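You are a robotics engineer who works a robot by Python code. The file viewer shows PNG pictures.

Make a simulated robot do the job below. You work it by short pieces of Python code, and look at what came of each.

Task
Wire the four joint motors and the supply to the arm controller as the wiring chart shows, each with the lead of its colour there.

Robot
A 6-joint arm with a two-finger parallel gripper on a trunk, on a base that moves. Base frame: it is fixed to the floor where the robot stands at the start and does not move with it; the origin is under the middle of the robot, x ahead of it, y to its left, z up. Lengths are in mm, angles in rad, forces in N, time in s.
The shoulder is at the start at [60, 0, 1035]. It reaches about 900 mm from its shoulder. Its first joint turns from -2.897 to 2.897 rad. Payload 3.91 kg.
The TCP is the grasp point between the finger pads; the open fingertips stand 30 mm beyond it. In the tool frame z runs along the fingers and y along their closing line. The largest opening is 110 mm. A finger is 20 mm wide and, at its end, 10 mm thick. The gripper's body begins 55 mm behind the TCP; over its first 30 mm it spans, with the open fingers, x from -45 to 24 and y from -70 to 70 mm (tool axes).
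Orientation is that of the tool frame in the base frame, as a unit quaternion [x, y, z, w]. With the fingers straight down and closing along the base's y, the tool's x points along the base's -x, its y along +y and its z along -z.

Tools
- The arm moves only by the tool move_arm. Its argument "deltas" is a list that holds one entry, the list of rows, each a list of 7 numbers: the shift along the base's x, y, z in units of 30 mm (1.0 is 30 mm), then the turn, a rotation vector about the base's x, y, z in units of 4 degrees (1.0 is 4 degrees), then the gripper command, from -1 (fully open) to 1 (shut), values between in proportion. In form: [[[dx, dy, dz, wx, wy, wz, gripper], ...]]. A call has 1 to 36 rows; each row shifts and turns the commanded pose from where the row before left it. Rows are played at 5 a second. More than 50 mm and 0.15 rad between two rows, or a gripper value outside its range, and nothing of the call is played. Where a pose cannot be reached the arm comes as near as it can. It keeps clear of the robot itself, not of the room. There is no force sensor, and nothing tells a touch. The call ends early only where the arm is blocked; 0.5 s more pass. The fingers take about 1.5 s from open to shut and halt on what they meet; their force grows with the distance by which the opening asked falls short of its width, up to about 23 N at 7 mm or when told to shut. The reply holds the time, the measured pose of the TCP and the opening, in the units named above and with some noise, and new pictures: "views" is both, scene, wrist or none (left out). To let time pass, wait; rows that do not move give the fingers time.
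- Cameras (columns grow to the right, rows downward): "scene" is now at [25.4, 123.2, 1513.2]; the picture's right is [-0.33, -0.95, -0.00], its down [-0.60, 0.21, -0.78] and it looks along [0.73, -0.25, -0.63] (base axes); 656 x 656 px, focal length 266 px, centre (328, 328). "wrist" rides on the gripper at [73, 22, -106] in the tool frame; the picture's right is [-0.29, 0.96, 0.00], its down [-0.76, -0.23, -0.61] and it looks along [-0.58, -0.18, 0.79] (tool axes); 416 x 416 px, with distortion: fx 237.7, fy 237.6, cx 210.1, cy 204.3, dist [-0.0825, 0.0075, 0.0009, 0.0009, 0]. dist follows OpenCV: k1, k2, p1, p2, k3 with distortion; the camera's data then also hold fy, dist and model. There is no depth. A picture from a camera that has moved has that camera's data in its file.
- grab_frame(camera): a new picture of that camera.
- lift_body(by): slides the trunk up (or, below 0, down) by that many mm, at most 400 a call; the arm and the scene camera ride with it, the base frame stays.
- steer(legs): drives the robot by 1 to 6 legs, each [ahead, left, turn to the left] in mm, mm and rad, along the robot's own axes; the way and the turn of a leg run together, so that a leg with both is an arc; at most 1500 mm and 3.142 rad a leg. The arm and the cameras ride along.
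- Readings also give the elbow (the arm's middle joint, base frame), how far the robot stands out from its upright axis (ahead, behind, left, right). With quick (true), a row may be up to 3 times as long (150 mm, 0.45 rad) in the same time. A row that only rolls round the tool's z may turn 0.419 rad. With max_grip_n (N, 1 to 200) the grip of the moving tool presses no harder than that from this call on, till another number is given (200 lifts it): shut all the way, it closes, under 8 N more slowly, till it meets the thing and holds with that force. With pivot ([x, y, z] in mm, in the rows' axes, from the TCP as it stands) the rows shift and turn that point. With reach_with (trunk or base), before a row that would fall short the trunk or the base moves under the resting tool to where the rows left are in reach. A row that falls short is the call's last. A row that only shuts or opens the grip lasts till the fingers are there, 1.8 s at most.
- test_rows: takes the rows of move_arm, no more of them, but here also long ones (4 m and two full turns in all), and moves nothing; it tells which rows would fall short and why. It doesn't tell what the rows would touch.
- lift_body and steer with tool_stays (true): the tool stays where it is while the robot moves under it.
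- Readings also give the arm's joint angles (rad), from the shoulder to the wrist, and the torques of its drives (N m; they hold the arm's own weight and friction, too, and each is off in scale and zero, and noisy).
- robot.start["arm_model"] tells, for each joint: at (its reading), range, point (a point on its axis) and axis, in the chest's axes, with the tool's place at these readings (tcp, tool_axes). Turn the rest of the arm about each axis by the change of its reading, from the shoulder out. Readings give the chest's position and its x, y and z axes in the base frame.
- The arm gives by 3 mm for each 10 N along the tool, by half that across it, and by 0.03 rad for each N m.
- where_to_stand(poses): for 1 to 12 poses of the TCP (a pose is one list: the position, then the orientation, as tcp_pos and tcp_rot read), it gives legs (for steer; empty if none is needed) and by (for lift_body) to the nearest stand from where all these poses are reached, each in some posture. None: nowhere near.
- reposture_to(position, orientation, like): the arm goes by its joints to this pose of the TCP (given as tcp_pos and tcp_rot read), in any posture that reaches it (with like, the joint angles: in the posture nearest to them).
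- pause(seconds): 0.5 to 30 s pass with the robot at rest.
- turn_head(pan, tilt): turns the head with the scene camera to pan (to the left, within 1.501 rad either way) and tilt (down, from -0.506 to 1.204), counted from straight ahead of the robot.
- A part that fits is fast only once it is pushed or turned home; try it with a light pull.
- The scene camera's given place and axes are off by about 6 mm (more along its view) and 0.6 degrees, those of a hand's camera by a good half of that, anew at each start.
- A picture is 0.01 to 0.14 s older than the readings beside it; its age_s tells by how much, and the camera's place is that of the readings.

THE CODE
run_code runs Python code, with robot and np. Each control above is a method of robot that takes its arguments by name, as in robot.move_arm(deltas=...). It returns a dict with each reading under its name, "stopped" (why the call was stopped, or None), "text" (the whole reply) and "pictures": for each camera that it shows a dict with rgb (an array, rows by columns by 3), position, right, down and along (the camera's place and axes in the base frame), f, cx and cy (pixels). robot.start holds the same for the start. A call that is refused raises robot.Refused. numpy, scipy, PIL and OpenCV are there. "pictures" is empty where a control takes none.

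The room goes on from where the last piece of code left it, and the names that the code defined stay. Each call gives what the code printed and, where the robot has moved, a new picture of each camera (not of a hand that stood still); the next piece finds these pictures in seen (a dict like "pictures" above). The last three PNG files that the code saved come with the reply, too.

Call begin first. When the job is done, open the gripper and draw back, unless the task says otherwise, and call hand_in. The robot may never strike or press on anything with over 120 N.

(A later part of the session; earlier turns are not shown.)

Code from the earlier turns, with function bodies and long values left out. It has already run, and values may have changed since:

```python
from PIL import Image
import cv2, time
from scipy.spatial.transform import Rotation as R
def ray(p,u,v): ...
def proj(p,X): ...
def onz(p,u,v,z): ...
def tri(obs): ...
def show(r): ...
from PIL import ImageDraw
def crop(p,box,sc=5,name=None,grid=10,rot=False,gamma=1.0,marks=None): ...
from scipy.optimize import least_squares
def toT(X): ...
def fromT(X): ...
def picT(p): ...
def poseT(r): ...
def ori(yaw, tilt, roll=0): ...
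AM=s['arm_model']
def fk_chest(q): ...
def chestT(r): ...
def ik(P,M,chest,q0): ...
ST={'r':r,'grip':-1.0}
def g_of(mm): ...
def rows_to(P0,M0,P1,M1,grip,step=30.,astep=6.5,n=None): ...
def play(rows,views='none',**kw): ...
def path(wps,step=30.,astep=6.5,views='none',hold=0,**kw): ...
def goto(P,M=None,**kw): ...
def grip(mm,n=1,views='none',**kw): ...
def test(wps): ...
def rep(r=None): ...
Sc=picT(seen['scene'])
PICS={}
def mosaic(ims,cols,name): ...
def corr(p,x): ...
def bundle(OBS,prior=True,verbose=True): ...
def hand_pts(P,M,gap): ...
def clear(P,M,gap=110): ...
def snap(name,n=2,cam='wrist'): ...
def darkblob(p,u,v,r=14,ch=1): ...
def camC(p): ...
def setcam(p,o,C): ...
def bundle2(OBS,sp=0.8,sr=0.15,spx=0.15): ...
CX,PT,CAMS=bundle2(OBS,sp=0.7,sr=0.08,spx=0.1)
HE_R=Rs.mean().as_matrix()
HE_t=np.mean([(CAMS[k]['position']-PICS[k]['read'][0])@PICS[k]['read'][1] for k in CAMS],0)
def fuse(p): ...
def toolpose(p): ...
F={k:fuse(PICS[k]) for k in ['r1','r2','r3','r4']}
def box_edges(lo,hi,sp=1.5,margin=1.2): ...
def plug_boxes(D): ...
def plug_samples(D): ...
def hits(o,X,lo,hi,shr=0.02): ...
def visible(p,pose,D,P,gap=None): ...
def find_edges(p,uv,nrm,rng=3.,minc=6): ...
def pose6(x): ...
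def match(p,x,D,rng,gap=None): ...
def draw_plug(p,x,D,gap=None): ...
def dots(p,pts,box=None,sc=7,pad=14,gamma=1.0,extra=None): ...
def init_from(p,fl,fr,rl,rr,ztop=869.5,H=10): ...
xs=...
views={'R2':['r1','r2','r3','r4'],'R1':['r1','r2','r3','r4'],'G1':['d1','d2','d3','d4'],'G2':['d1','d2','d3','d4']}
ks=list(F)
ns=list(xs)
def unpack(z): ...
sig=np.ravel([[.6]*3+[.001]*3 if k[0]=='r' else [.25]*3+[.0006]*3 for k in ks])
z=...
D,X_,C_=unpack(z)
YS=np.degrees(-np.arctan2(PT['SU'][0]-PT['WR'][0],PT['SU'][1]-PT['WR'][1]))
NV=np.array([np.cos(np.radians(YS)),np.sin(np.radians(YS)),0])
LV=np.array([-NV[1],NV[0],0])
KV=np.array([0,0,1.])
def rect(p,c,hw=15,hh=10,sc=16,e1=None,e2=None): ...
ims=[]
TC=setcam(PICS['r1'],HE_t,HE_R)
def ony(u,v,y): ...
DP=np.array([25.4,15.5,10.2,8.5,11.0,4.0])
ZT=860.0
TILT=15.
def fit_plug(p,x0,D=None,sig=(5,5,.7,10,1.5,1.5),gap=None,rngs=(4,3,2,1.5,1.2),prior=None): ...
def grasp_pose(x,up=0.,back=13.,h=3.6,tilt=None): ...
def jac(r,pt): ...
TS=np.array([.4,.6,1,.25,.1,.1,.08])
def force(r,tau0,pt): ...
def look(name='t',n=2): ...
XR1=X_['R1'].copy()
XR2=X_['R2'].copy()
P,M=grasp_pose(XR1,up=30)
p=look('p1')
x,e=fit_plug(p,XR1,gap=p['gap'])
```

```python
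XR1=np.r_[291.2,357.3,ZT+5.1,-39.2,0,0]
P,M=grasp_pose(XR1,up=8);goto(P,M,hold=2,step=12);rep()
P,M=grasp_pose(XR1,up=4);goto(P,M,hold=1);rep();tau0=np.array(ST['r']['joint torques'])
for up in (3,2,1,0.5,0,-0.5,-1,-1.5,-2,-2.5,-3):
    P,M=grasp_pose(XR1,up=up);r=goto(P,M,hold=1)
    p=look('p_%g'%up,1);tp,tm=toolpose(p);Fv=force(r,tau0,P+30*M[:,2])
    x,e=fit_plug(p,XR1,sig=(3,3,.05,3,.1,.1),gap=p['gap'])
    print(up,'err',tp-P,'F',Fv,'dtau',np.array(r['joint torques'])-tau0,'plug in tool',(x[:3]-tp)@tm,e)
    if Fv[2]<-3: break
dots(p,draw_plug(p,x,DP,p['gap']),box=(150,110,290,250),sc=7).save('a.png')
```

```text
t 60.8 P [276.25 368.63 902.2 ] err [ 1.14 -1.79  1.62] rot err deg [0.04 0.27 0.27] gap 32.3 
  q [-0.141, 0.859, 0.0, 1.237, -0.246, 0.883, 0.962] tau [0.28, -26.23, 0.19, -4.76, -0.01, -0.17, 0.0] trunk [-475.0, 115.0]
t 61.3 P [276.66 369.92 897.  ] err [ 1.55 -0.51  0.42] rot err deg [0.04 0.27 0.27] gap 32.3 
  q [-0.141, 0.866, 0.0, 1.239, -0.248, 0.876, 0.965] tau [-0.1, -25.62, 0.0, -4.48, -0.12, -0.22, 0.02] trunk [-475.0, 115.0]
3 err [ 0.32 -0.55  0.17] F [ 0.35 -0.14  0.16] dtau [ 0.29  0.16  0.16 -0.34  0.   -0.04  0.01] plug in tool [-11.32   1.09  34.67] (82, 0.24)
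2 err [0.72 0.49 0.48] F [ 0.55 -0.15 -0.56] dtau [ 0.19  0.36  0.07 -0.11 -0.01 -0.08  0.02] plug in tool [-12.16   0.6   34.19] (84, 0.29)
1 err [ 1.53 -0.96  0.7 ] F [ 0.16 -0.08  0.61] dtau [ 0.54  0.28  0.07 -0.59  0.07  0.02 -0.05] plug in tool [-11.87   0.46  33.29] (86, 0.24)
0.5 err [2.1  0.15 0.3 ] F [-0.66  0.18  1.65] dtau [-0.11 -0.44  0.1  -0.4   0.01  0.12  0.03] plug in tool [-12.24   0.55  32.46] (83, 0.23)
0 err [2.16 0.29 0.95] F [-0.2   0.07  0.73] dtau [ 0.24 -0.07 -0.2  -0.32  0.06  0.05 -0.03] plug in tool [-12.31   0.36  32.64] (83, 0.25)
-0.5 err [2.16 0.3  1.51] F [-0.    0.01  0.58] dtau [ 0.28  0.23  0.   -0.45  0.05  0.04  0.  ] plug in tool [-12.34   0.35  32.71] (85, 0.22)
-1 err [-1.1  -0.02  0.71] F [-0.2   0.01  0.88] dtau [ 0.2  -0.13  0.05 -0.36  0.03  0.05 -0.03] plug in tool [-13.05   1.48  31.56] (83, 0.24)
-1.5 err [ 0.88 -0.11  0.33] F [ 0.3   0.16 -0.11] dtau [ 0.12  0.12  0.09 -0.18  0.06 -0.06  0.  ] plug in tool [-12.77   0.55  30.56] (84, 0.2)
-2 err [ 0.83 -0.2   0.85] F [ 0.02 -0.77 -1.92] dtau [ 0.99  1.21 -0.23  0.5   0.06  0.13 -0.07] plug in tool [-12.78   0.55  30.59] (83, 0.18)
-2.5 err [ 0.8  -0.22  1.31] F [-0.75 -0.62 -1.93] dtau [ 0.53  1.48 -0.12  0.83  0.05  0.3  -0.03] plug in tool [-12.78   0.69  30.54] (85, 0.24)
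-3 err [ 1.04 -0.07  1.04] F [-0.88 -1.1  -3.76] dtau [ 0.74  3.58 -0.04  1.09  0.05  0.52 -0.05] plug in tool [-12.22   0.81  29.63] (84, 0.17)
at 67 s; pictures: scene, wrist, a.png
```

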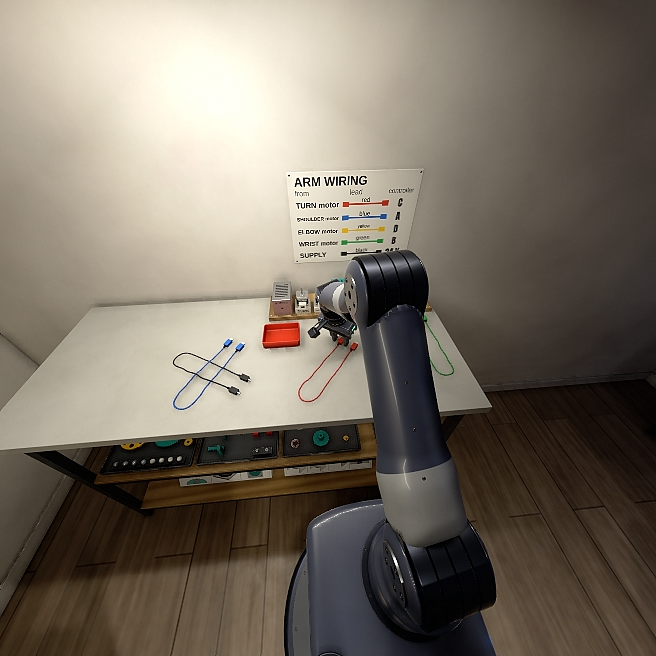

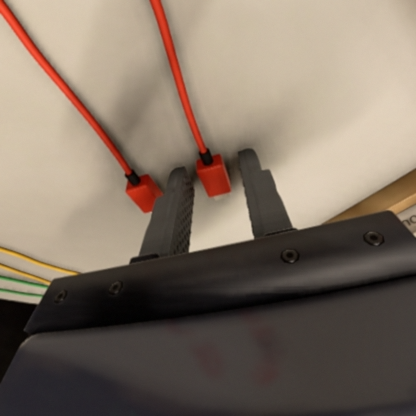

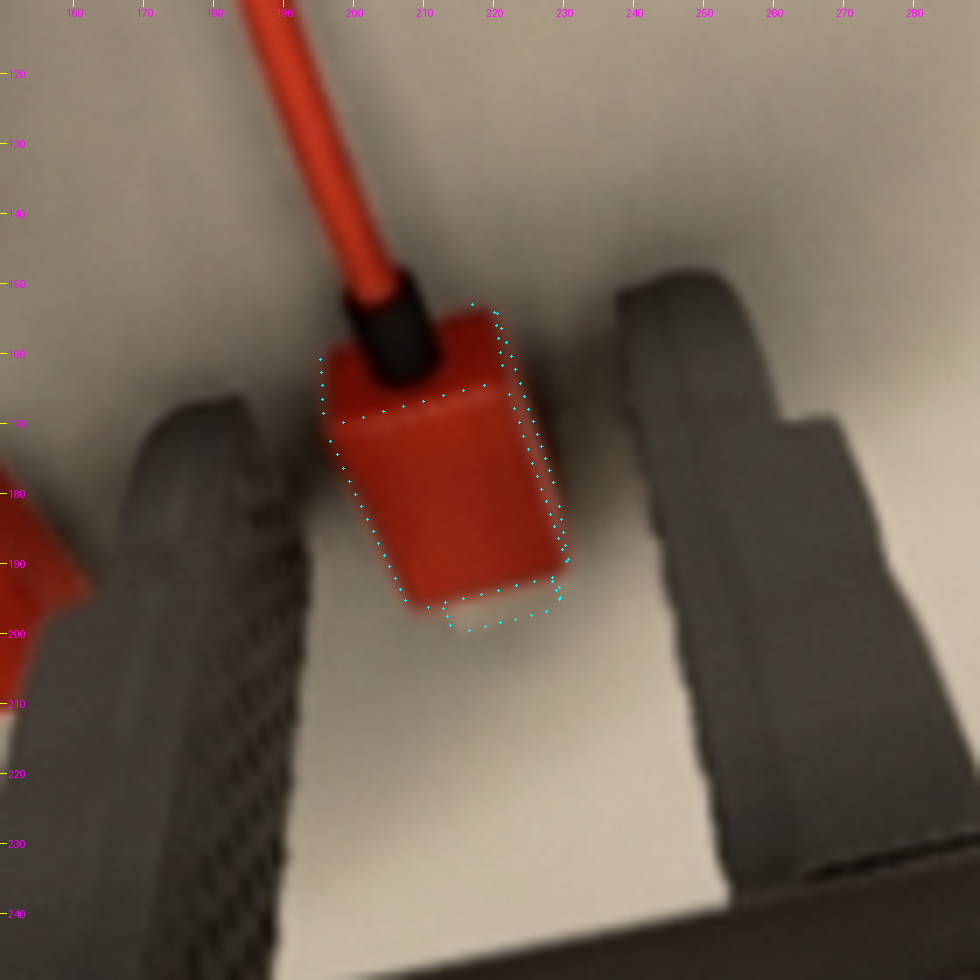

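```python
P,M=grasp_pose(XR1,up=1.5);goto(P,M,hold=1)
P,M=grasp_pose(XR1,up=-0.7);goto(P,M,hold=2);rep()
p0=look('g0');tp,tm=toolpose(p0);x0,e=fit_plug(p0,XR1,sig=(3,3,.05,3,.1,.1),gap=p0['gap']);print(x0,(x0[:3]-tp)@tm,tp-P)
grip(19);r=grip(0,n=2);rep()
p1=look('g1');tp,tm=toolpose(p1);x1,e=fit_plug(p1,x0,sig=(3,3,.05,3,.1,.1),gap=15.5);print(x1,(x1[:3]-tp)@tm,e)
goto(P+[0,0,25],M,step=10,hold=2);rep()
p2=look('g2')
mosaic([dots(p1,draw_plug(p1,x1,DP,15.5),box=(165,130,265,230),sc=7),dots(p2,draw_plug(p1,x1,DP,15.5),box=(165,130,265,230),sc=7)],2,'a.png')
```

```text
t 68.4 P [275.95 369.15 891.3 ] err [ 0.84 -1.27 -0.58] rot err deg [0.04 0.39 0.26] gap 32.4 
  q [-0.141, 0.876, 0.0, 1.243, -0.25, 0.864, 0.969] tau [0.42, -26.37, 0.0, -5.02, -0.03, -0.23, -0.01] trunk [-475.0, 115.0]
[291.13 357.36 865.1  -39.26  -0.05   0.04] [-12.52   0.95  30.51] [ 0.06 -1.25 -0.42]
t 69.8 P [275.42 369.07 891.8 ] err [ 0.31 -1.35 -0.08] rot err deg [-0.06  0.28  0.17] gap 15.0 
  q [-0.143, 0.873, 0.0, 1.246, -0.255, 0.86, 0.974] tau [0.06, -25.65, -0.05, -4.7, -0.09, -0.18, 0.03] trunk [-475.0, 115.0]
[292.51 357.98 865.1  -39.91  -0.06   0.04] [-12.8    1.44  31.11] (38, 0.17)
t 70.9 P [276.25 371.41 917.5 ] err [1.14 0.99 0.62] rot err deg [-0.06  0.28  0.17] gap 15.0 
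  q [-0.145, 0.831, 0.0, 1.23, -0.243, 0.916, 0.958] tau [0.56, -25.15, -0.04, -5.08, -0.04, -0.16, -0.02] trunk [-475.0, 115.0]
at 71 s; pictures: scene, wrist, a.png
```

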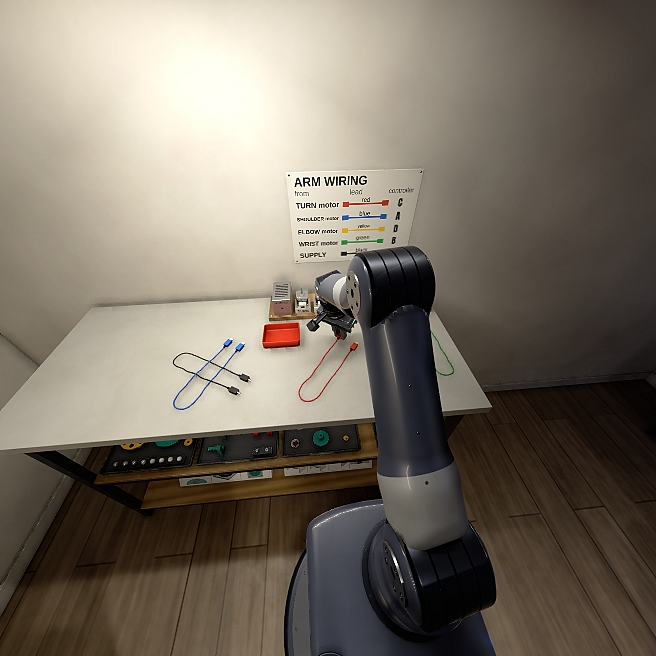

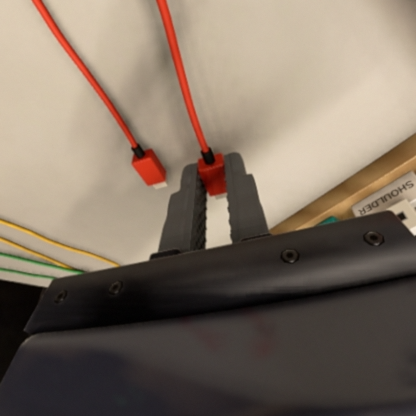

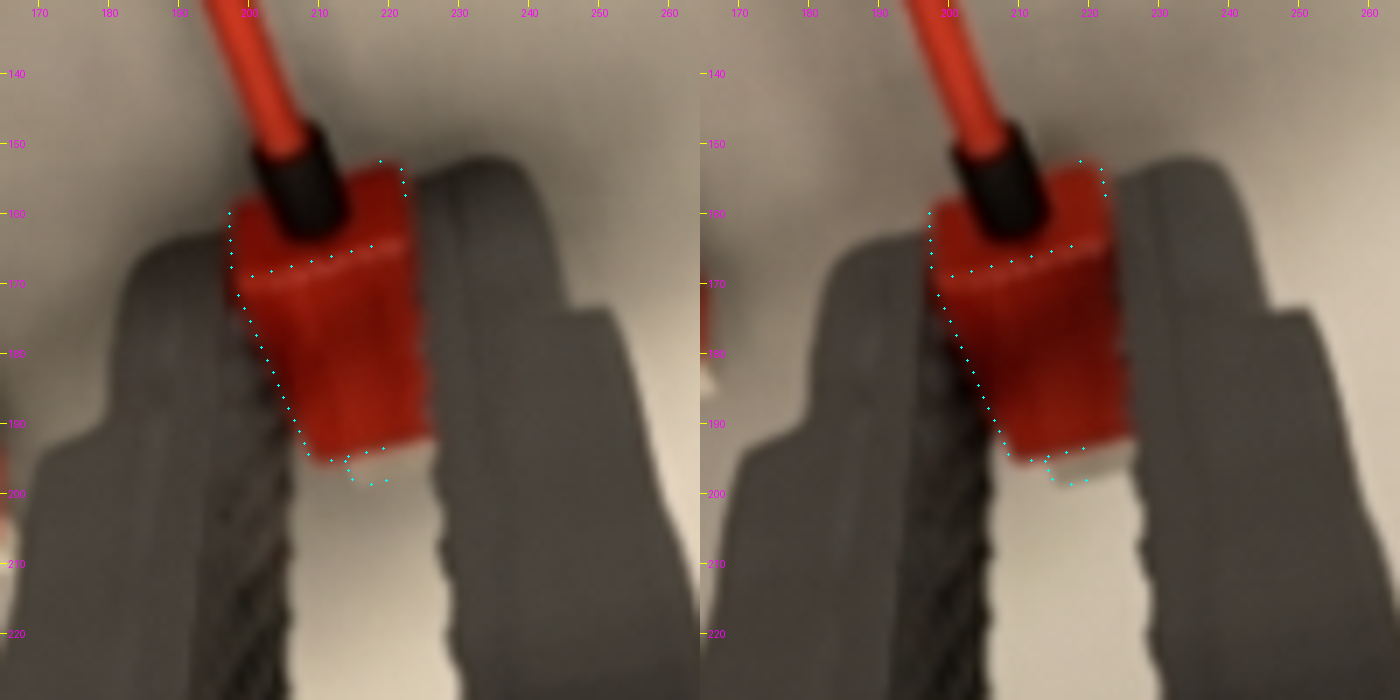

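```python
HELD={'t':np.array([-12.7,1.4,30.9]),'R':ori(0,TILT).T,'l':8.5}
def tool_for(sock,d,dy=0,dz=0,dpitch=0):
    # tongue tip d mm before the face
    Rp=R.from_euler('ZY',[YS,dpitch],degrees=True).as_matrix();M=Rp@HELD['R'].T
    tip=PT[sock]-NV*d+LV*dy+KV*dz;o=tip-Rp[:,0]*HELD['l']
    return o-M@HELD['t'],M
def tip_of(tp,tm): return tp+tm@(HELD['t']+HELD['R'][:,0]*HELD['l'])
def rel(X,sock): d=X-PT[sock];return np.array([d@NV,d@LV,d[2]])
P,M=tool_for('TU',25);print(P,clear(P,M,15.5));print(test([(P+[-60,-40,25],ori(-15,TILT)),(P,M),tool_for('TU',-12)]))
path([(ST['P']+[0,0,35],None),(P+[-50,-30,20],ori(-12,TILT)),(P,M)],step=15,astep=4,hold=3);rep()
p=look('i1');print(rel(tip_of(*toolpose(p)),'TU'))
crop(p,(20,100,416,280),4,'a.png',marks=[proj(p,X) for X in PT.values()],grid=20)
```

```text
[363.9  483.98 937.33] [('tray', 8.8), ('mL', 30.4)]
every row is in reach
t 74.6 P [364.05 484.57 938.  ] err [0.15 0.58 0.67] rot err deg [-0.13  0.05  0.1 ] gap 15.0 
  q [-0.255, 1.051, 0.0, 0.745, -0.079, 1.094, 0.297] tau [0.29, -29.9, -0.17, -6.11, -0.04, -0.24, 0.03] trunk [-475.0, 115.0]
[-24.97   0.56   0.14]
at 75 s; pictures: scene, wrist, a.png
```

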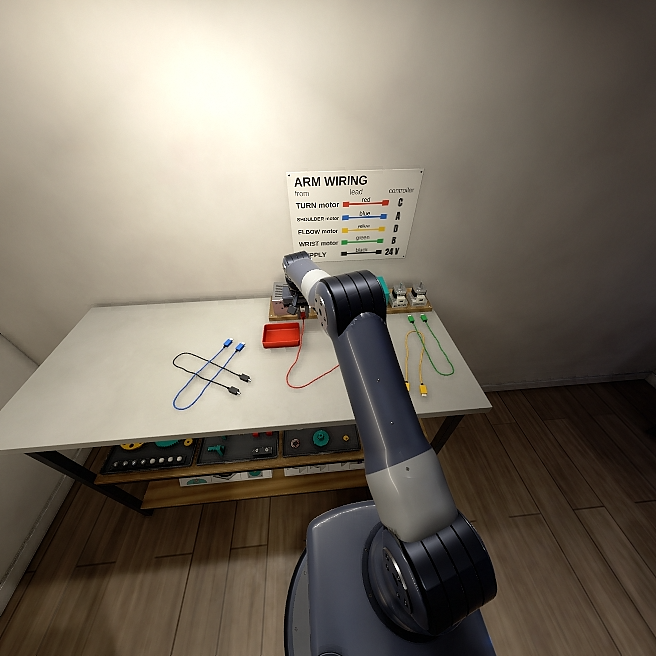

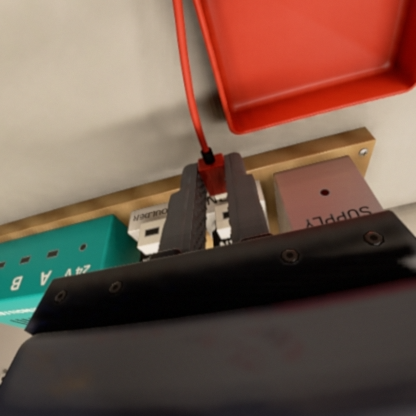

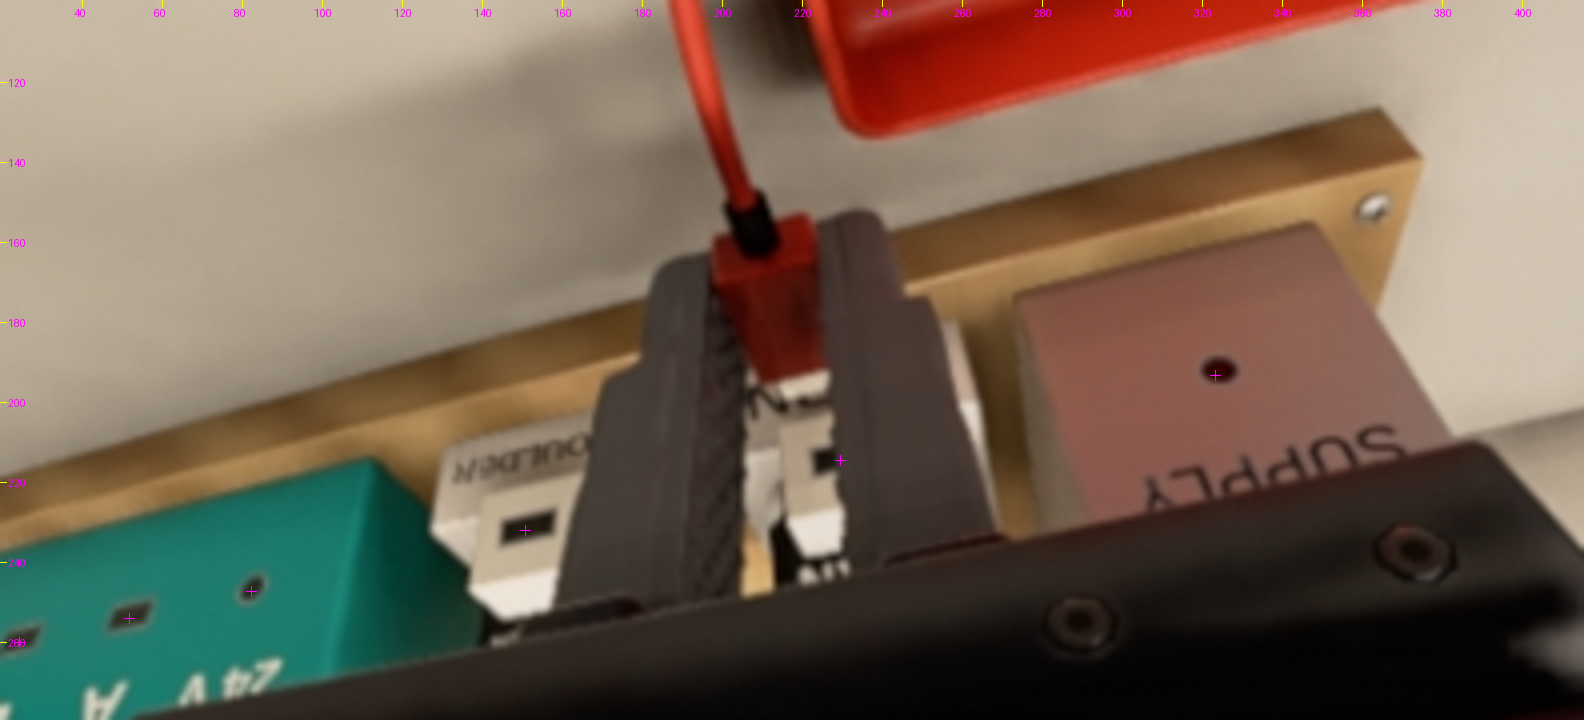

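```python
O0=PT['B'].copy()
def face(w,z,dep=0): return O0+LV*(w-O0[1])+KV*(z-O0[2])+NV*dep
def rect2(p,c,hw,hh,sc):
    a=(np.arange(int(2*hw*sc))+.5)/sc-hw;b=(np.arange(int(2*hh*sc))+.5)/sc-hh
    X=c-a[None,:,None]*LV-b[:,None,None]*KV
    uv=proj(p,X.reshape(-1,3)).reshape(len(b),len(a),2).astype(np.float32)
    return cv2.remap(p['rgb'],uv[...,0],uv[...,1],cv2.INTER_CUBIC),uv
ims=[]
for k,w in[('c7',290),('c3',220),('d2',100),('d6',460),('d7',520)]:
    a,_=rect2(CAMS[k],face(w,915),110,45,4);im=Image.fromarray(a);d=ImageDraw.Draw(im)
    for t in range(int(w-100),int(w+101),20): X=440-(t-w)*4;d.line([X,0,X,8],fill='yellow');d.text((X-8,9),str(t),fill='magenta')
    for t in range(880,951,10): Y=180-(t-915)*4;d.line([0,Y,8,Y],fill='yellow');d.text((9,Y-5),str(t),fill='magenta')
    ims.append(im)
mosaic(ims,2,'a.png')
```

```text
at 75 s; pictures: a.png
```

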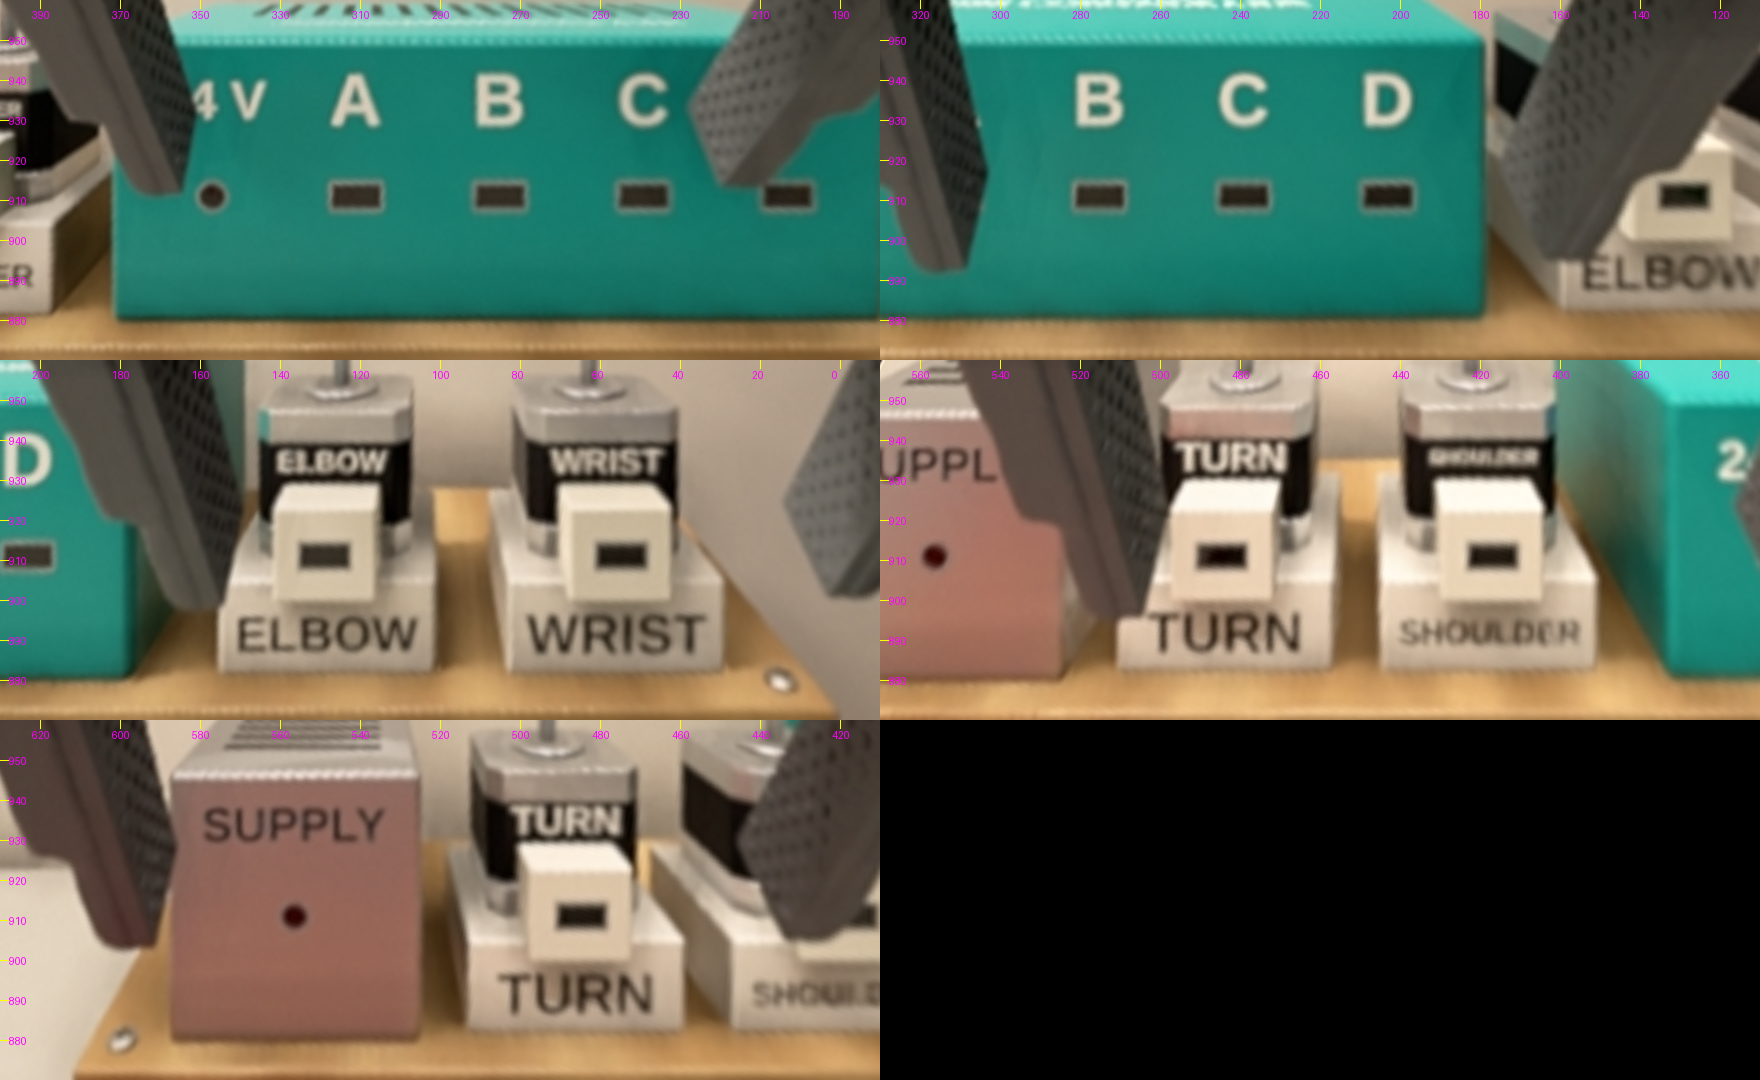

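```python
PSC=6
PATCH={}
def addpatch(n,k,c,hw,hh):
    a,_=rect2(CAMS[k],c,hw,hh,PSC);PATCH[n]=dict(k=k,c=np.array(c),hw=hw,hh=hh,t=cv2.cvtColor(a,cv2.COLOR_RGB2GRAY).astype(np.float32))
def occluded(p,X,gap):
    tp,tm=toolpose(p);Xt=(X-tp)@tm;o=np.zeros(len(X),bool)
    for lo,hi in(((-11,gap/2,0),(13,gap/2+13,32)),((-11,gap/2,-60),(13,gap/2+21,14)),((-11,-gap/2-10,0),(13,-gap/2+3,32)),((-11,-gap/2-18,-60),(13,-gap/2+3,14)),((-45,-75,-120),(26,75,-54))): o|=hits(HE_t,Xt,lo,hi)
    if gap<20: o|=hits(HE_t,Xt,(-23,-9,18),(25,11,40))
    return o
def match_patch(p,n,gap,mar=3):
    A=PATCH[n];c,hw,hh=A['c'],A['hw'],A['hh']
    X=np.array([c+LV*a*hw+KV*b*hh for a in(-1,-.5,0,.5,1) for b in(-1,0,1)])
    dv=c-p['position']
    if (dv@p['along'])<0.6*np.linalg.norm(dv) or dv@NV<0.42*np.linalg.norm(dv): return None
    uv=proj(p,X)
    if (uv<2).any() or (uv>413).any() or occluded(p,X,gap).any(): return None
    a,_=rect2(p,c,hw+mar,hh+mar,PSC);g=cv2.cvtColor(a,cv2.COLOR_RGB2GRAY).astype(np.float32)
    m=cv2.matchTemplate(g,A['t'],cv2.TM_CCOEFF_NORMED);j,i=np.unravel_index(m.argmax(),m.shape)
    if m[j,i]<0.88 or min(i,j)==0 or i==m.shape[1]-1 or j==m.shape[0]-1: return None
    di=.5*(m[j,i-1]-m[j,i+1])/(m[j,i-1]-2*m[j,i]+m[j,i+1]);dj=.5*(m[j-1,i]-m[j+1,i])/(m[j-1,i]-2*m[j,i]+m[j+1,i])
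    return proj(p,c-LV*((i+di)/PSC-mar)-KV*((j+dj)/PSC-mar))[0],float(m[j,i])
for n,k in dict(A='c7',B='c3',C='c3',D='c3').items(): addpatch('l'+n,k,PT[n]+KV*24,9,9); addpatch(n,k,PT[n],10,7)
addpatch('V','c2',PT['V'],7,7);addpatch('SU','d7',PT['SU'],7,7)
for n,k in dict(SH='d6',TU='d6',EL='d2',WR='d2').items(): addpatch(n,k,PT[n],9,6)
addpatch('l24','c2',face(354,935),9,7);addpatch('lV','c2',face(338,935),6,7)
addpatch('lSU1','d7',face(569,934),13,7);addpatch('lSU2','d7',face(544,934),13,7)
def lab(n,k,w,z,hw,hh,dep):
    o=CAMS[k]['position'];X=face(w,z);t=(dep+(X-o)@NV)/((X-o)@NV);addpatch(n,k,o+(X-o)*t,hw,hh)
lab('mEL1','d2',141,891,11,6,3);lab('mEL2','d2',116,891,11,6,3);lab('mWR1','d2',68,891,11,6,3);lab('mWR2','d2',43,891,11,6,3)
lab('mTU1','d7',497,891,11,6,3);lab('mTU2','d7',474,891,11,6,3);lab('mSH1','d6',430,892,11,5,3);lab('mSH2','d6',405,892,11,5,3)
for it in range(2):
  for n,A in list(PATCH.items()):
    ms={k:match_patch(CAMS[k],n,110) for k in CAMS};ms={k:m for k,m in ms.items() if m}
    o=CAMS[A['k']]['position'];dv=(A['c']-o);dv/=dv@NV
    f=lambda t:np.concatenate([proj(CAMS[k],A['c']+dv*t[0])[0]-m[0] for k,m in ms.items()]+[[t[0]/10]])
    sol=least_squares(f,[0.],loss='soft_l1',f_scale=.2)
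    if it: print(n,len(ms),'depth',np.round((A['c']+dv*sol.x[0]-O0)@NV,2),'rms',np.round(sol.fun[:-1].std(),2))
    if n[0]=='m' or n[0]=='l': addpatch(n,A['k'],A['c']+dv*sol.x[0],A['hw'],A['hh'])
FILLED=set()
def locate(p,verbose=True):
    gap=p['gap'];q=p
    for it in range(2):
        ms={n:match_patch(q,n,gap) for n in PATCH if n not in FILLED};ms={n:m for n,m in ms.items() if m}
        if not ms: print('no landmarks');return p
        X=np.array([PATCH[n]['c'] for n in ms]);uv=np.array([m[0] for m in ms.values()]);sg=np.array([.22 if n[0]=='m' else .12 for n in ms])[:,None]
        f=lambda x:np.r_[((proj(corr(p,x),X)-uv)/sg).ravel(),x[:3]/.7,x[3:]/np.radians(.07)]
        o=least_squares(f,np.zeros(6),x_scale=[1,1,1,.005,.005,.005],loss='soft_l1');q=corr(p,o.x)
    if verbose: print('  loc',list(ms),'dx',o.x[:3],np.degrees(o.x[3:]),'res',np.round(np.abs(proj(q,X)-uv).max(),2))
    return q
q=locate(p);print(rel(tip_of(*toolpose(q)),'TU'))
```

```text
lA 8 depth 0.05 rms 0.03
A 8 depth 0.07 rms 0.04
lB 8 depth 0.01 rms 0.03
B 12 depth -0.06 rms 0.04
lC 7 depth -0.01 rms 0.03
C 8 depth -0.08 rms 0.06
lD 3 depth 0.09 rms 0.05
D 5 depth -0.02 rms 0.06
V 8 depth 0.04 rms 0.05
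SU 4 depth 0.11 rms 0.01
SH 5 depth 0.02 rms 0.05
TU 5 depth 0.11 rms 0.04
EL 9 depth 0.07 rms 0.03
WR 6 depth 0.1 rms 0.02
l24 4 depth 0.07 rms 0.03
lV 9 depth 0.05 rms 0.04
lSU1 3 depth 0.13 rms 0.03
lSU2 3 depth 0.06 rms 0.03
mEL1 7 depth 4.09 rms 0.05
mEL2 7 depth 4.14 rms 0.04
mWR1 4 depth 4.04 rms 0.07
mWR2 5 depth 4.09 rms 0.06
mTU1 4 depth 4.27 rms 0.04
mTU2 6 depth 4.19 rms 0.08
mSH1 10 depth 4.05 rms 0.11
mSH2 9 depth 4.17 rms 0.08
  loc ['A', 'B', 'V', 'SU'] dx [-0.62  0.79  0.54] [-0.    0.01  0.04] res 0.14
[-24.25  -0.27   0.4 ]
at 75 s; pictures: none, as the robot has not moved
```

```python
def held_x(H=None):
    H=H or HELD;M0=ori(0,TILT);return np.r_[M0@H['t'],R.from_matrix(M0@H['R']).as_euler('ZYX',degrees=True)]
def heldcam(p):
    M0=ori(0,TILT);return setcam(p,M0@HE_t,M0@HE_R)
def servo(sock,d,tol=.25,n=4,dy=0,dz=0,verbose=False):
    P0,M=tool_for(sock,d,dy,dz)
    for i in range(n+1):
        q=locate(look('s',1),verbose);tp,tm=toolpose(q);e=rel(tip_of(tp,tm),sock)-[-d,dy,dz]
        re=R.from_matrix(tm@M.T).as_rotvec()
        print(' servo e',e,'rot',np.degrees(re))
        if (max(abs(e[1:]))<tol and abs(e[0])<1.) or i==n: break
        goto(ST['P']-(NV*e[0]+LV*e[1]+KV*e[2]),step=10,hold=2)
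    return q
q=servo('TU',8,n=1);q=servo('TU',3,verbose=True)
hc=heldcam(q)
dots(q,draw_plug(hc,held_x(),DP,15.5),box=(165,130,275,240),sc=8,extra=proj(q,[PT['TU']+LV*a+KV*b for a in(-6,6) for b in(-2.9,2.9)])).save('a.png')
rep()
```

```text
servo e [-16.25  -0.27   0.41] rot [-0.02  0.13  0.03]
 servo e [0.16 0.29 0.52] rot [-0.04  0.06 -0.01]
  loc ['A', 'V', 'SU', 'mSH2'] dx [-0.87 -0.53  1.04] [ 0.02 -0.    0.09] res 0.19
 servo e [-4.83  0.29  0.51] rot [-0.04  0.06 -0.01]
  loc ['A', 'V', 'SU', 'SH', 'mSH2'] dx [-0.97 -0.16  0.1 ] [0.   0.   0.01] res 0.29
 servo e [ 0.05  0.75 -0.58] rot [-0.01  0.02  0.03]
  loc ['A', 'V', 'SU', 'SH', 'mSH2'] dx [-0.9   0.03  0.74] [-0.   -0.02  0.02] res 0.21
 servo e [-0.12 -0.41 -0.64] rot [-0.02  0.02  0.04]
  loc ['A', 'V', 'SU', 'SH', 'lSU1', 'lSU2', 'mSH2'] dx [-0.56  0.13  0.73] [-0.03 -0.03 -0.  ] res 0.34
 servo e [-0.31 -0.52  0.35] rot [-0.02  0.1   0.04]
  loc ['A', 'V', 'SU', 'SH', 'l24', 'lV', 'lSU1', 'lSU2', 'mSH2'] dx [-0.83  0.22  0.46] [-0.01  0.01  0.01] res 0.33
 servo e [0.66 0.37 0.06] rot [-0.05  0.02  0.01]
t 78.3 P [386.11 485.07 937.1 ] err [ 0.76  1.27 -0.17] rot err deg [-0.13  0.05  0.1 ] gap 15.0 
  q [-0.246, 1.127, 0.0, 0.599, -0.073, 1.166, 0.283] tau [0.13, -31.99, -0.13, -5.83, 0.0, -0.45, 0.01] trunk [-475.0, 115.0]
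at 78 s; pictures: scene, wrist, a.png
```

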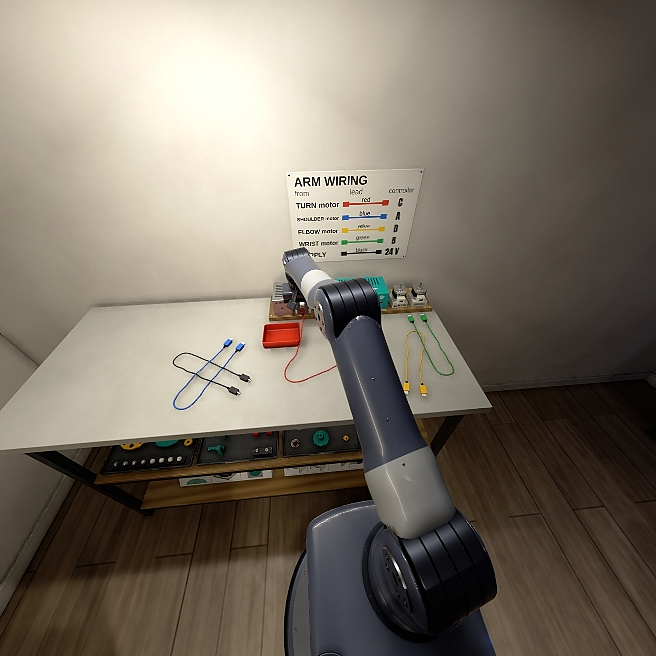

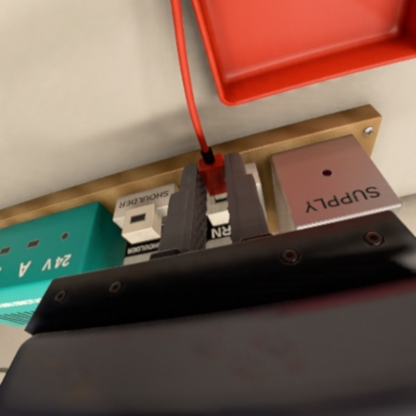

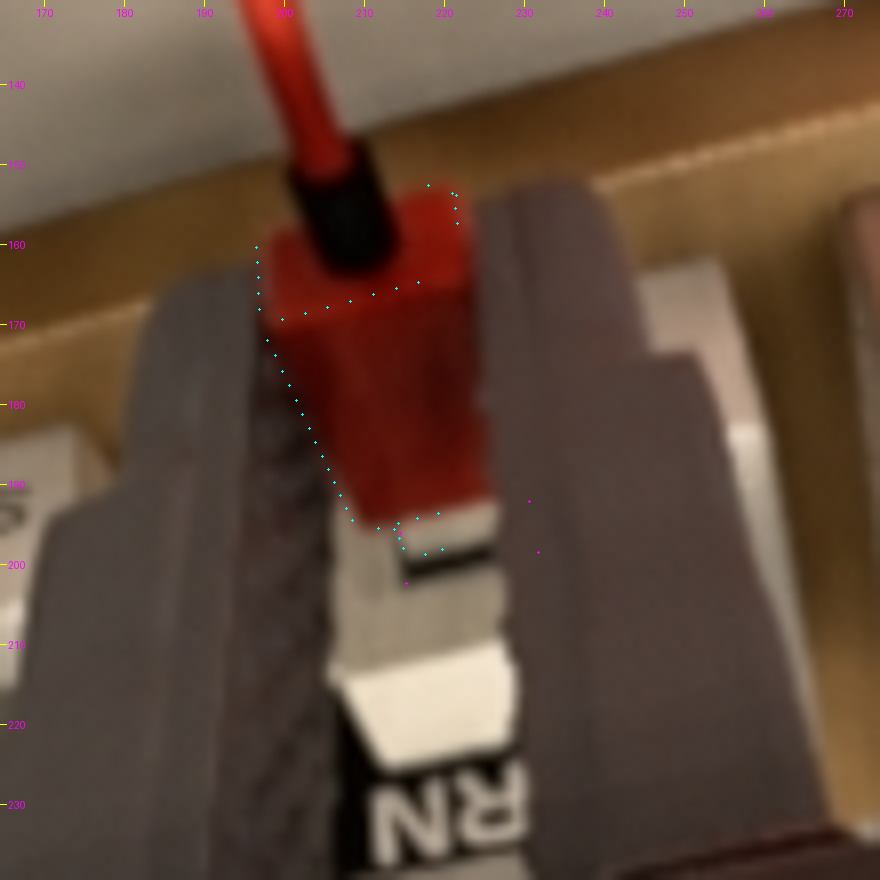

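```python
def state(sock,tau0,verbose=True):
    q=locate(look('s',1),False);tp,tm=toolpose(q);tip=tip_of(tp,tm);e=rel(tip,sock)
    Fv=force(ST['r'],tau0,tip);Fv=np.array([Fv@NV,Fv@LV,Fv[2]]);cm=rel(tip_of(ST['P'],ST['M']),sock)
    if verbose: print(' cmd',cm,'tip',e,'F',Fv,'rot',np.degrees(R.from_matrix(tm@ST['M'].T).as_rotvec()),'gap',ST['r']['finger_gap'])
    return q,e,Fv
tau0=np.array(ST['r']['joint torques'])
goto(ST['P']+NV*1.5-LV*.3,hold=1);q,e,Fv=state('TU',tau0)
for i in range(5):
    goto(ST['P']+NV*1.5,hold=1);q,e,Fv=state('TU',tau0)
    if Fv[0]>8: break
def viewheld(q,sock,name=None,sc=8):
    im=dots(q,draw_plug(heldcam(q),held_x(),DP,15.5),box=(165,130,275,240),sc=sc,extra=proj(q,[PT[sock]+LV*a+KV*b for a in(-6,6) for b in(-2.9,2.9)]),gamma=.8)
    if name: im.save(name)
    return im
viewheld(q,'TU','a.png')
```

```text
cmd [-2.04 -0.13 -0.05] tip [-1.23 -0.99  0.12] F [-0.58 -0.14  0.55] rot [-0.02  0.09  0.07] gap 15.0
 cmd [-0.54 -0.13 -0.05] tip [-0.16 -1.11  0.29] F [ 0.33 -0.29 -0.33] rot [-0.05  0.07  0.05] gap 15.0
 cmd [ 0.96 -0.13 -0.05] tip [ 1.33 -0.55  0.27] F [2.9  0.72 0.2 ] rot [-0.1   0.2  -0.04] gap 15.0
 cmd [ 2.46 -0.13 -0.05] tip [ 1.7  -0.48  0.26] F [ 5.46  0.09 -0.36] rot [-0.08  0.38  0.02] gap 15.0
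 cmd [ 3.96 -0.13 -0.05] tip [ 2.23 -0.16  0.3 ] F [ 8.26  1.26 -1.03] rot [-0.13  0.52 -0.03] gap 15.0
at 81 s; pictures: scene, wrist, a.png
```

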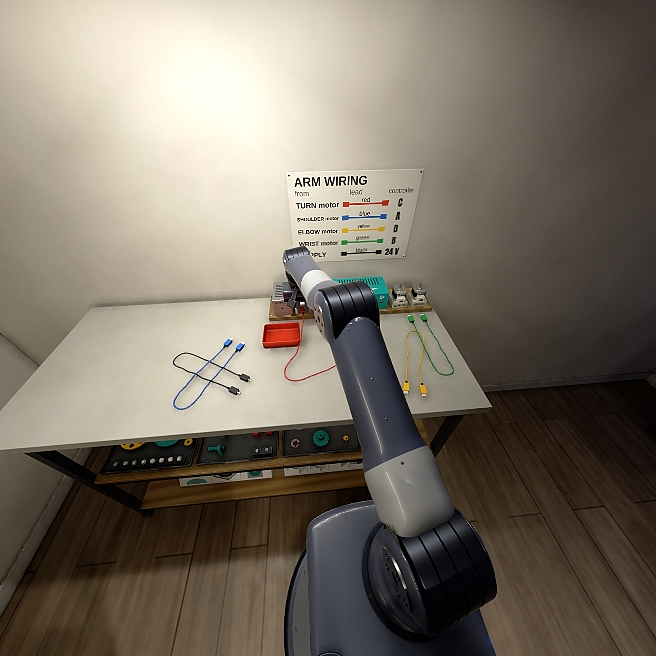

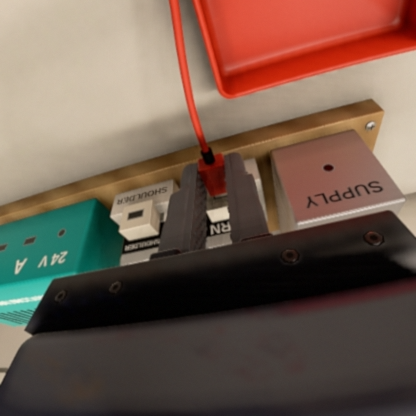

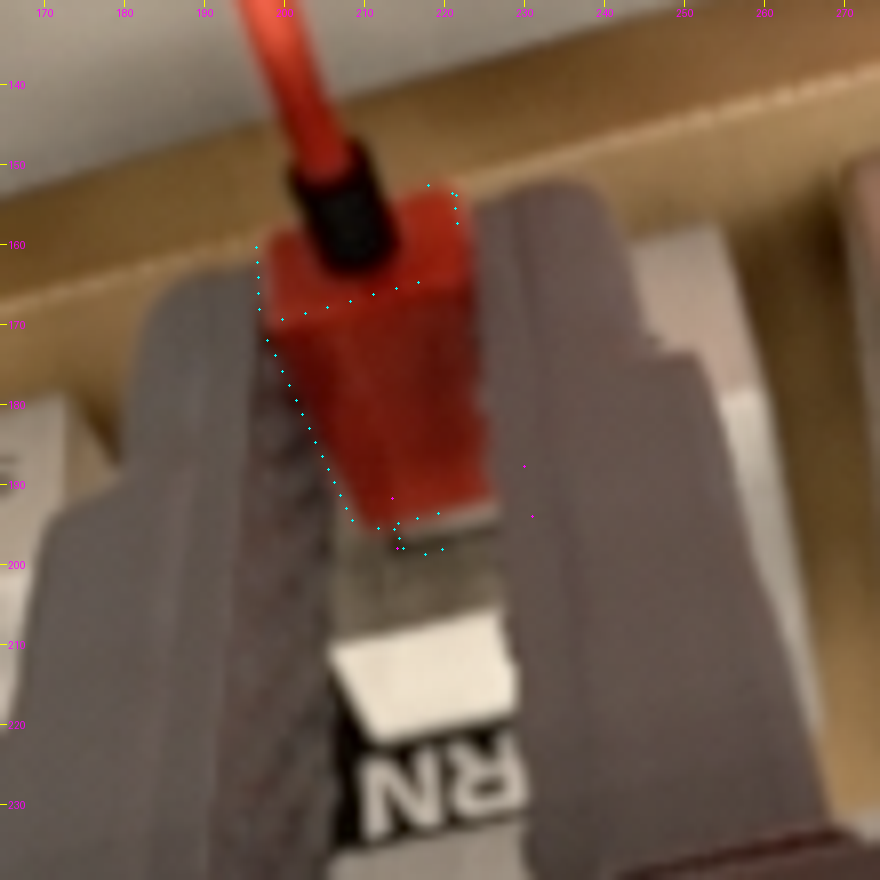

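```python
ims=[]
for i in range(7):
    goto(ST['P']+NV*1.5+(LV*.3 if i==0 else 0),hold=1);q,e,Fv=state('TU',tau0);ims.append(viewheld(q,'TU',sc=5))
    if Fv[0]>16: break
mosaic(ims,3,'a.png')
```

```text
cmd [ 5.46  0.17 -0.05] tip [3.28 0.03 0.29] F [10.43  1.65 -2.02] rot [-0.13  0.64 -0.03] gap 15.0
 cmd [ 6.96  0.17 -0.05] tip [4.1  0.05 0.27] F [13.56  0.77 -3.83] rot [-0.08  0.66  0.07] gap 15.0
 cmd [ 8.46  0.17 -0.05] tip [6.58 0.25 0.25] F [10.65  1.46 -1.99] rot [-0.11  0.56 -0.02] gap 15.0
 cmd [ 9.96  0.17 -0.05] tip [7.95 0.23 0.24] F [10.51  0.58 -2.46] rot [-0.09  0.51  0.05] gap 15.0
 cmd [11.46  0.17 -0.05] tip [8.06 0.21 0.24] F [13.15  0.86 -3.42] rot [-0.09  0.62  0.1 ] gap 15.0
 cmd [12.96  0.17 -0.05] tip [8.07 0.15 0.23] F [19.54  1.35 -4.41] rot [-0.11  0.96  0.15] gap 15.0
at 84 s; pictures: scene, wrist, a.png
```

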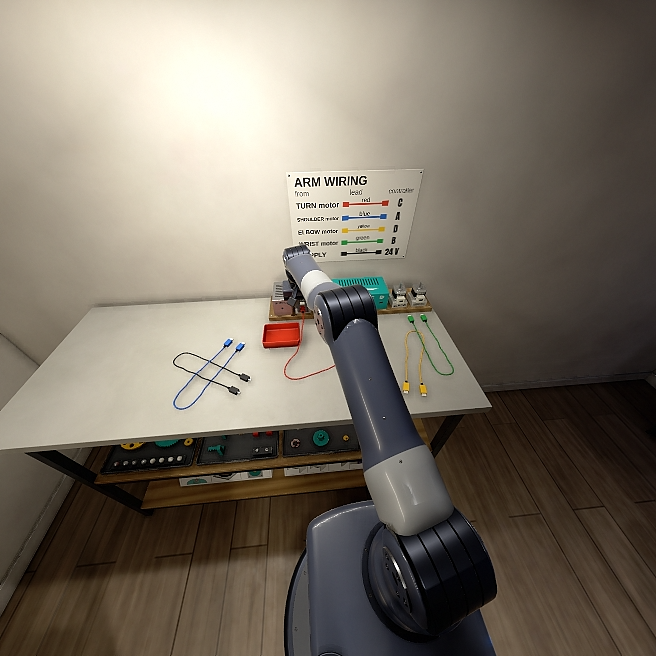

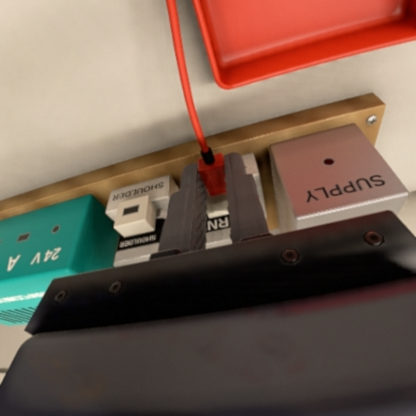

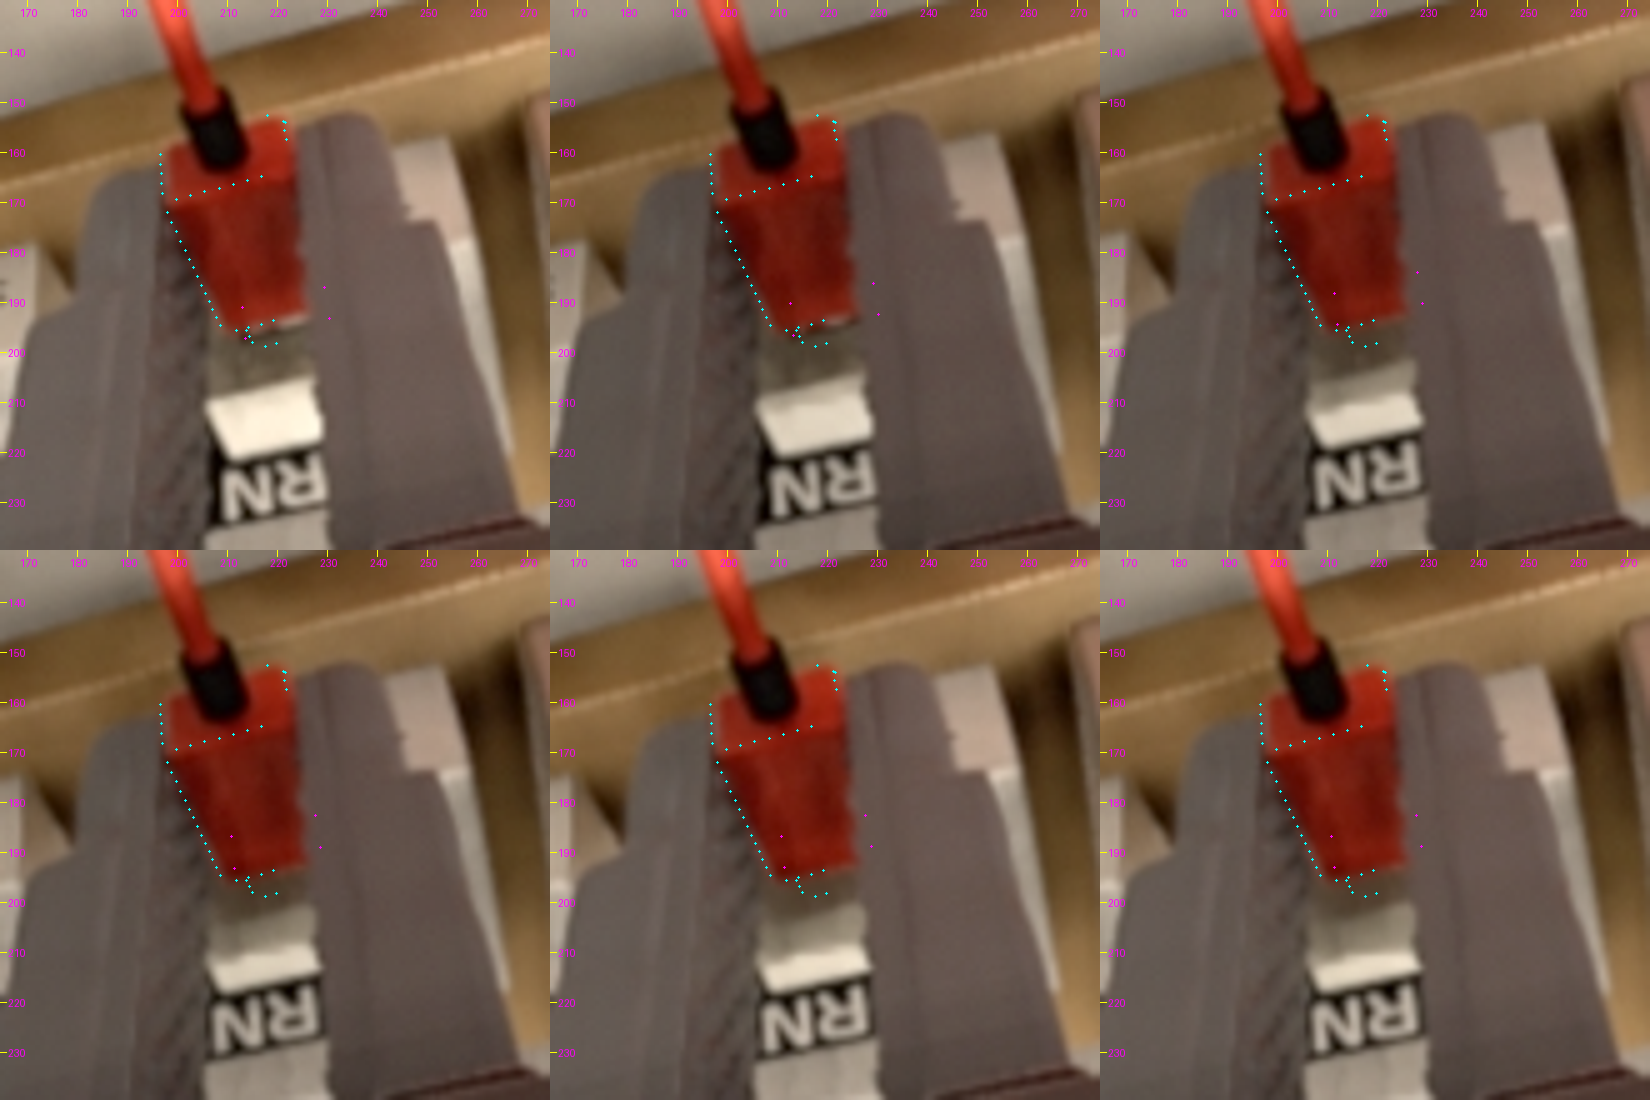

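```python
def setdepth(sock,d,hold=1):
    cm=rel(tip_of(ST['P'],ST['M']),sock);goto(ST['P']+NV*(d-cm[0]),hold=hold,step=3)
for d in(8,6.3,11.5,8.3):
    setdepth('TU',d);q,e,Fv=state('TU',tau0)
grip(27,n=2);print(ST['r']['finger_gap'])
FILLED.add('TU')
goto(ST['P']+[-4,0,18],step=9);goto(ST['P']+[-22,0,12],hold=2,step=12)
def check_seat(sock,D=None,name=None):
    q=locate(look('s',2));x0=np.r_[PT[sock]-NV*.3,YS,0,0]
    x,e=fit_plug(q,x0,D=D,sig=(3,1,.2,2,1,1),gap=q['gap']);print(sock,'housing front rel. to face',rel(x[:3],sock),x[3:],e)
    im=dots(q,draw_plug(q,x,DP if D is None else D,q['gap']),sc=8,pad=25)
    if name: im.save(name)
    return im
check_seat('TU',name='a.png')
```

```text
cmd [ 8.    0.17 -0.05] tip [8.14 0.15 0.29] F [ 4.67 -0.08 -0.09] rot [-0.03  0.24  0.12] gap 15.0
 cmd [ 6.3   0.17 -0.05] tip [8.17 0.17 0.25] F [-0.86 -2.22  0.28] rot [0.01 0.06 0.12] gap 15.0
 cmd [11.5   0.17 -0.05] tip [8.14 0.14 0.26] F [11.67 -0.2  -1.46] rot [-0.05  0.61  0.15] gap 15.0
 cmd [ 8.3   0.17 -0.05] tip [8.1  0.11 0.32] F [ 4.05 -2.19 -0.55] rot [0.07 0.19 0.21] gap 15.0
27.1
  loc ['lA', 'A', 'lB', 'B', 'V', 'SU', 'l24', 'lV', 'lSU1', 'lSU2', 'mSH2'] dx [-0.78 -0.5  -0.09] [-0.01 -0.04 -0.03] res 0.24
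TU housing front rel. to face [1.25 0.25 0.01] [-1.33 -2.55 -0.09] (41, 0.23)
at 90 s; pictures: scene, wrist, a.png
```

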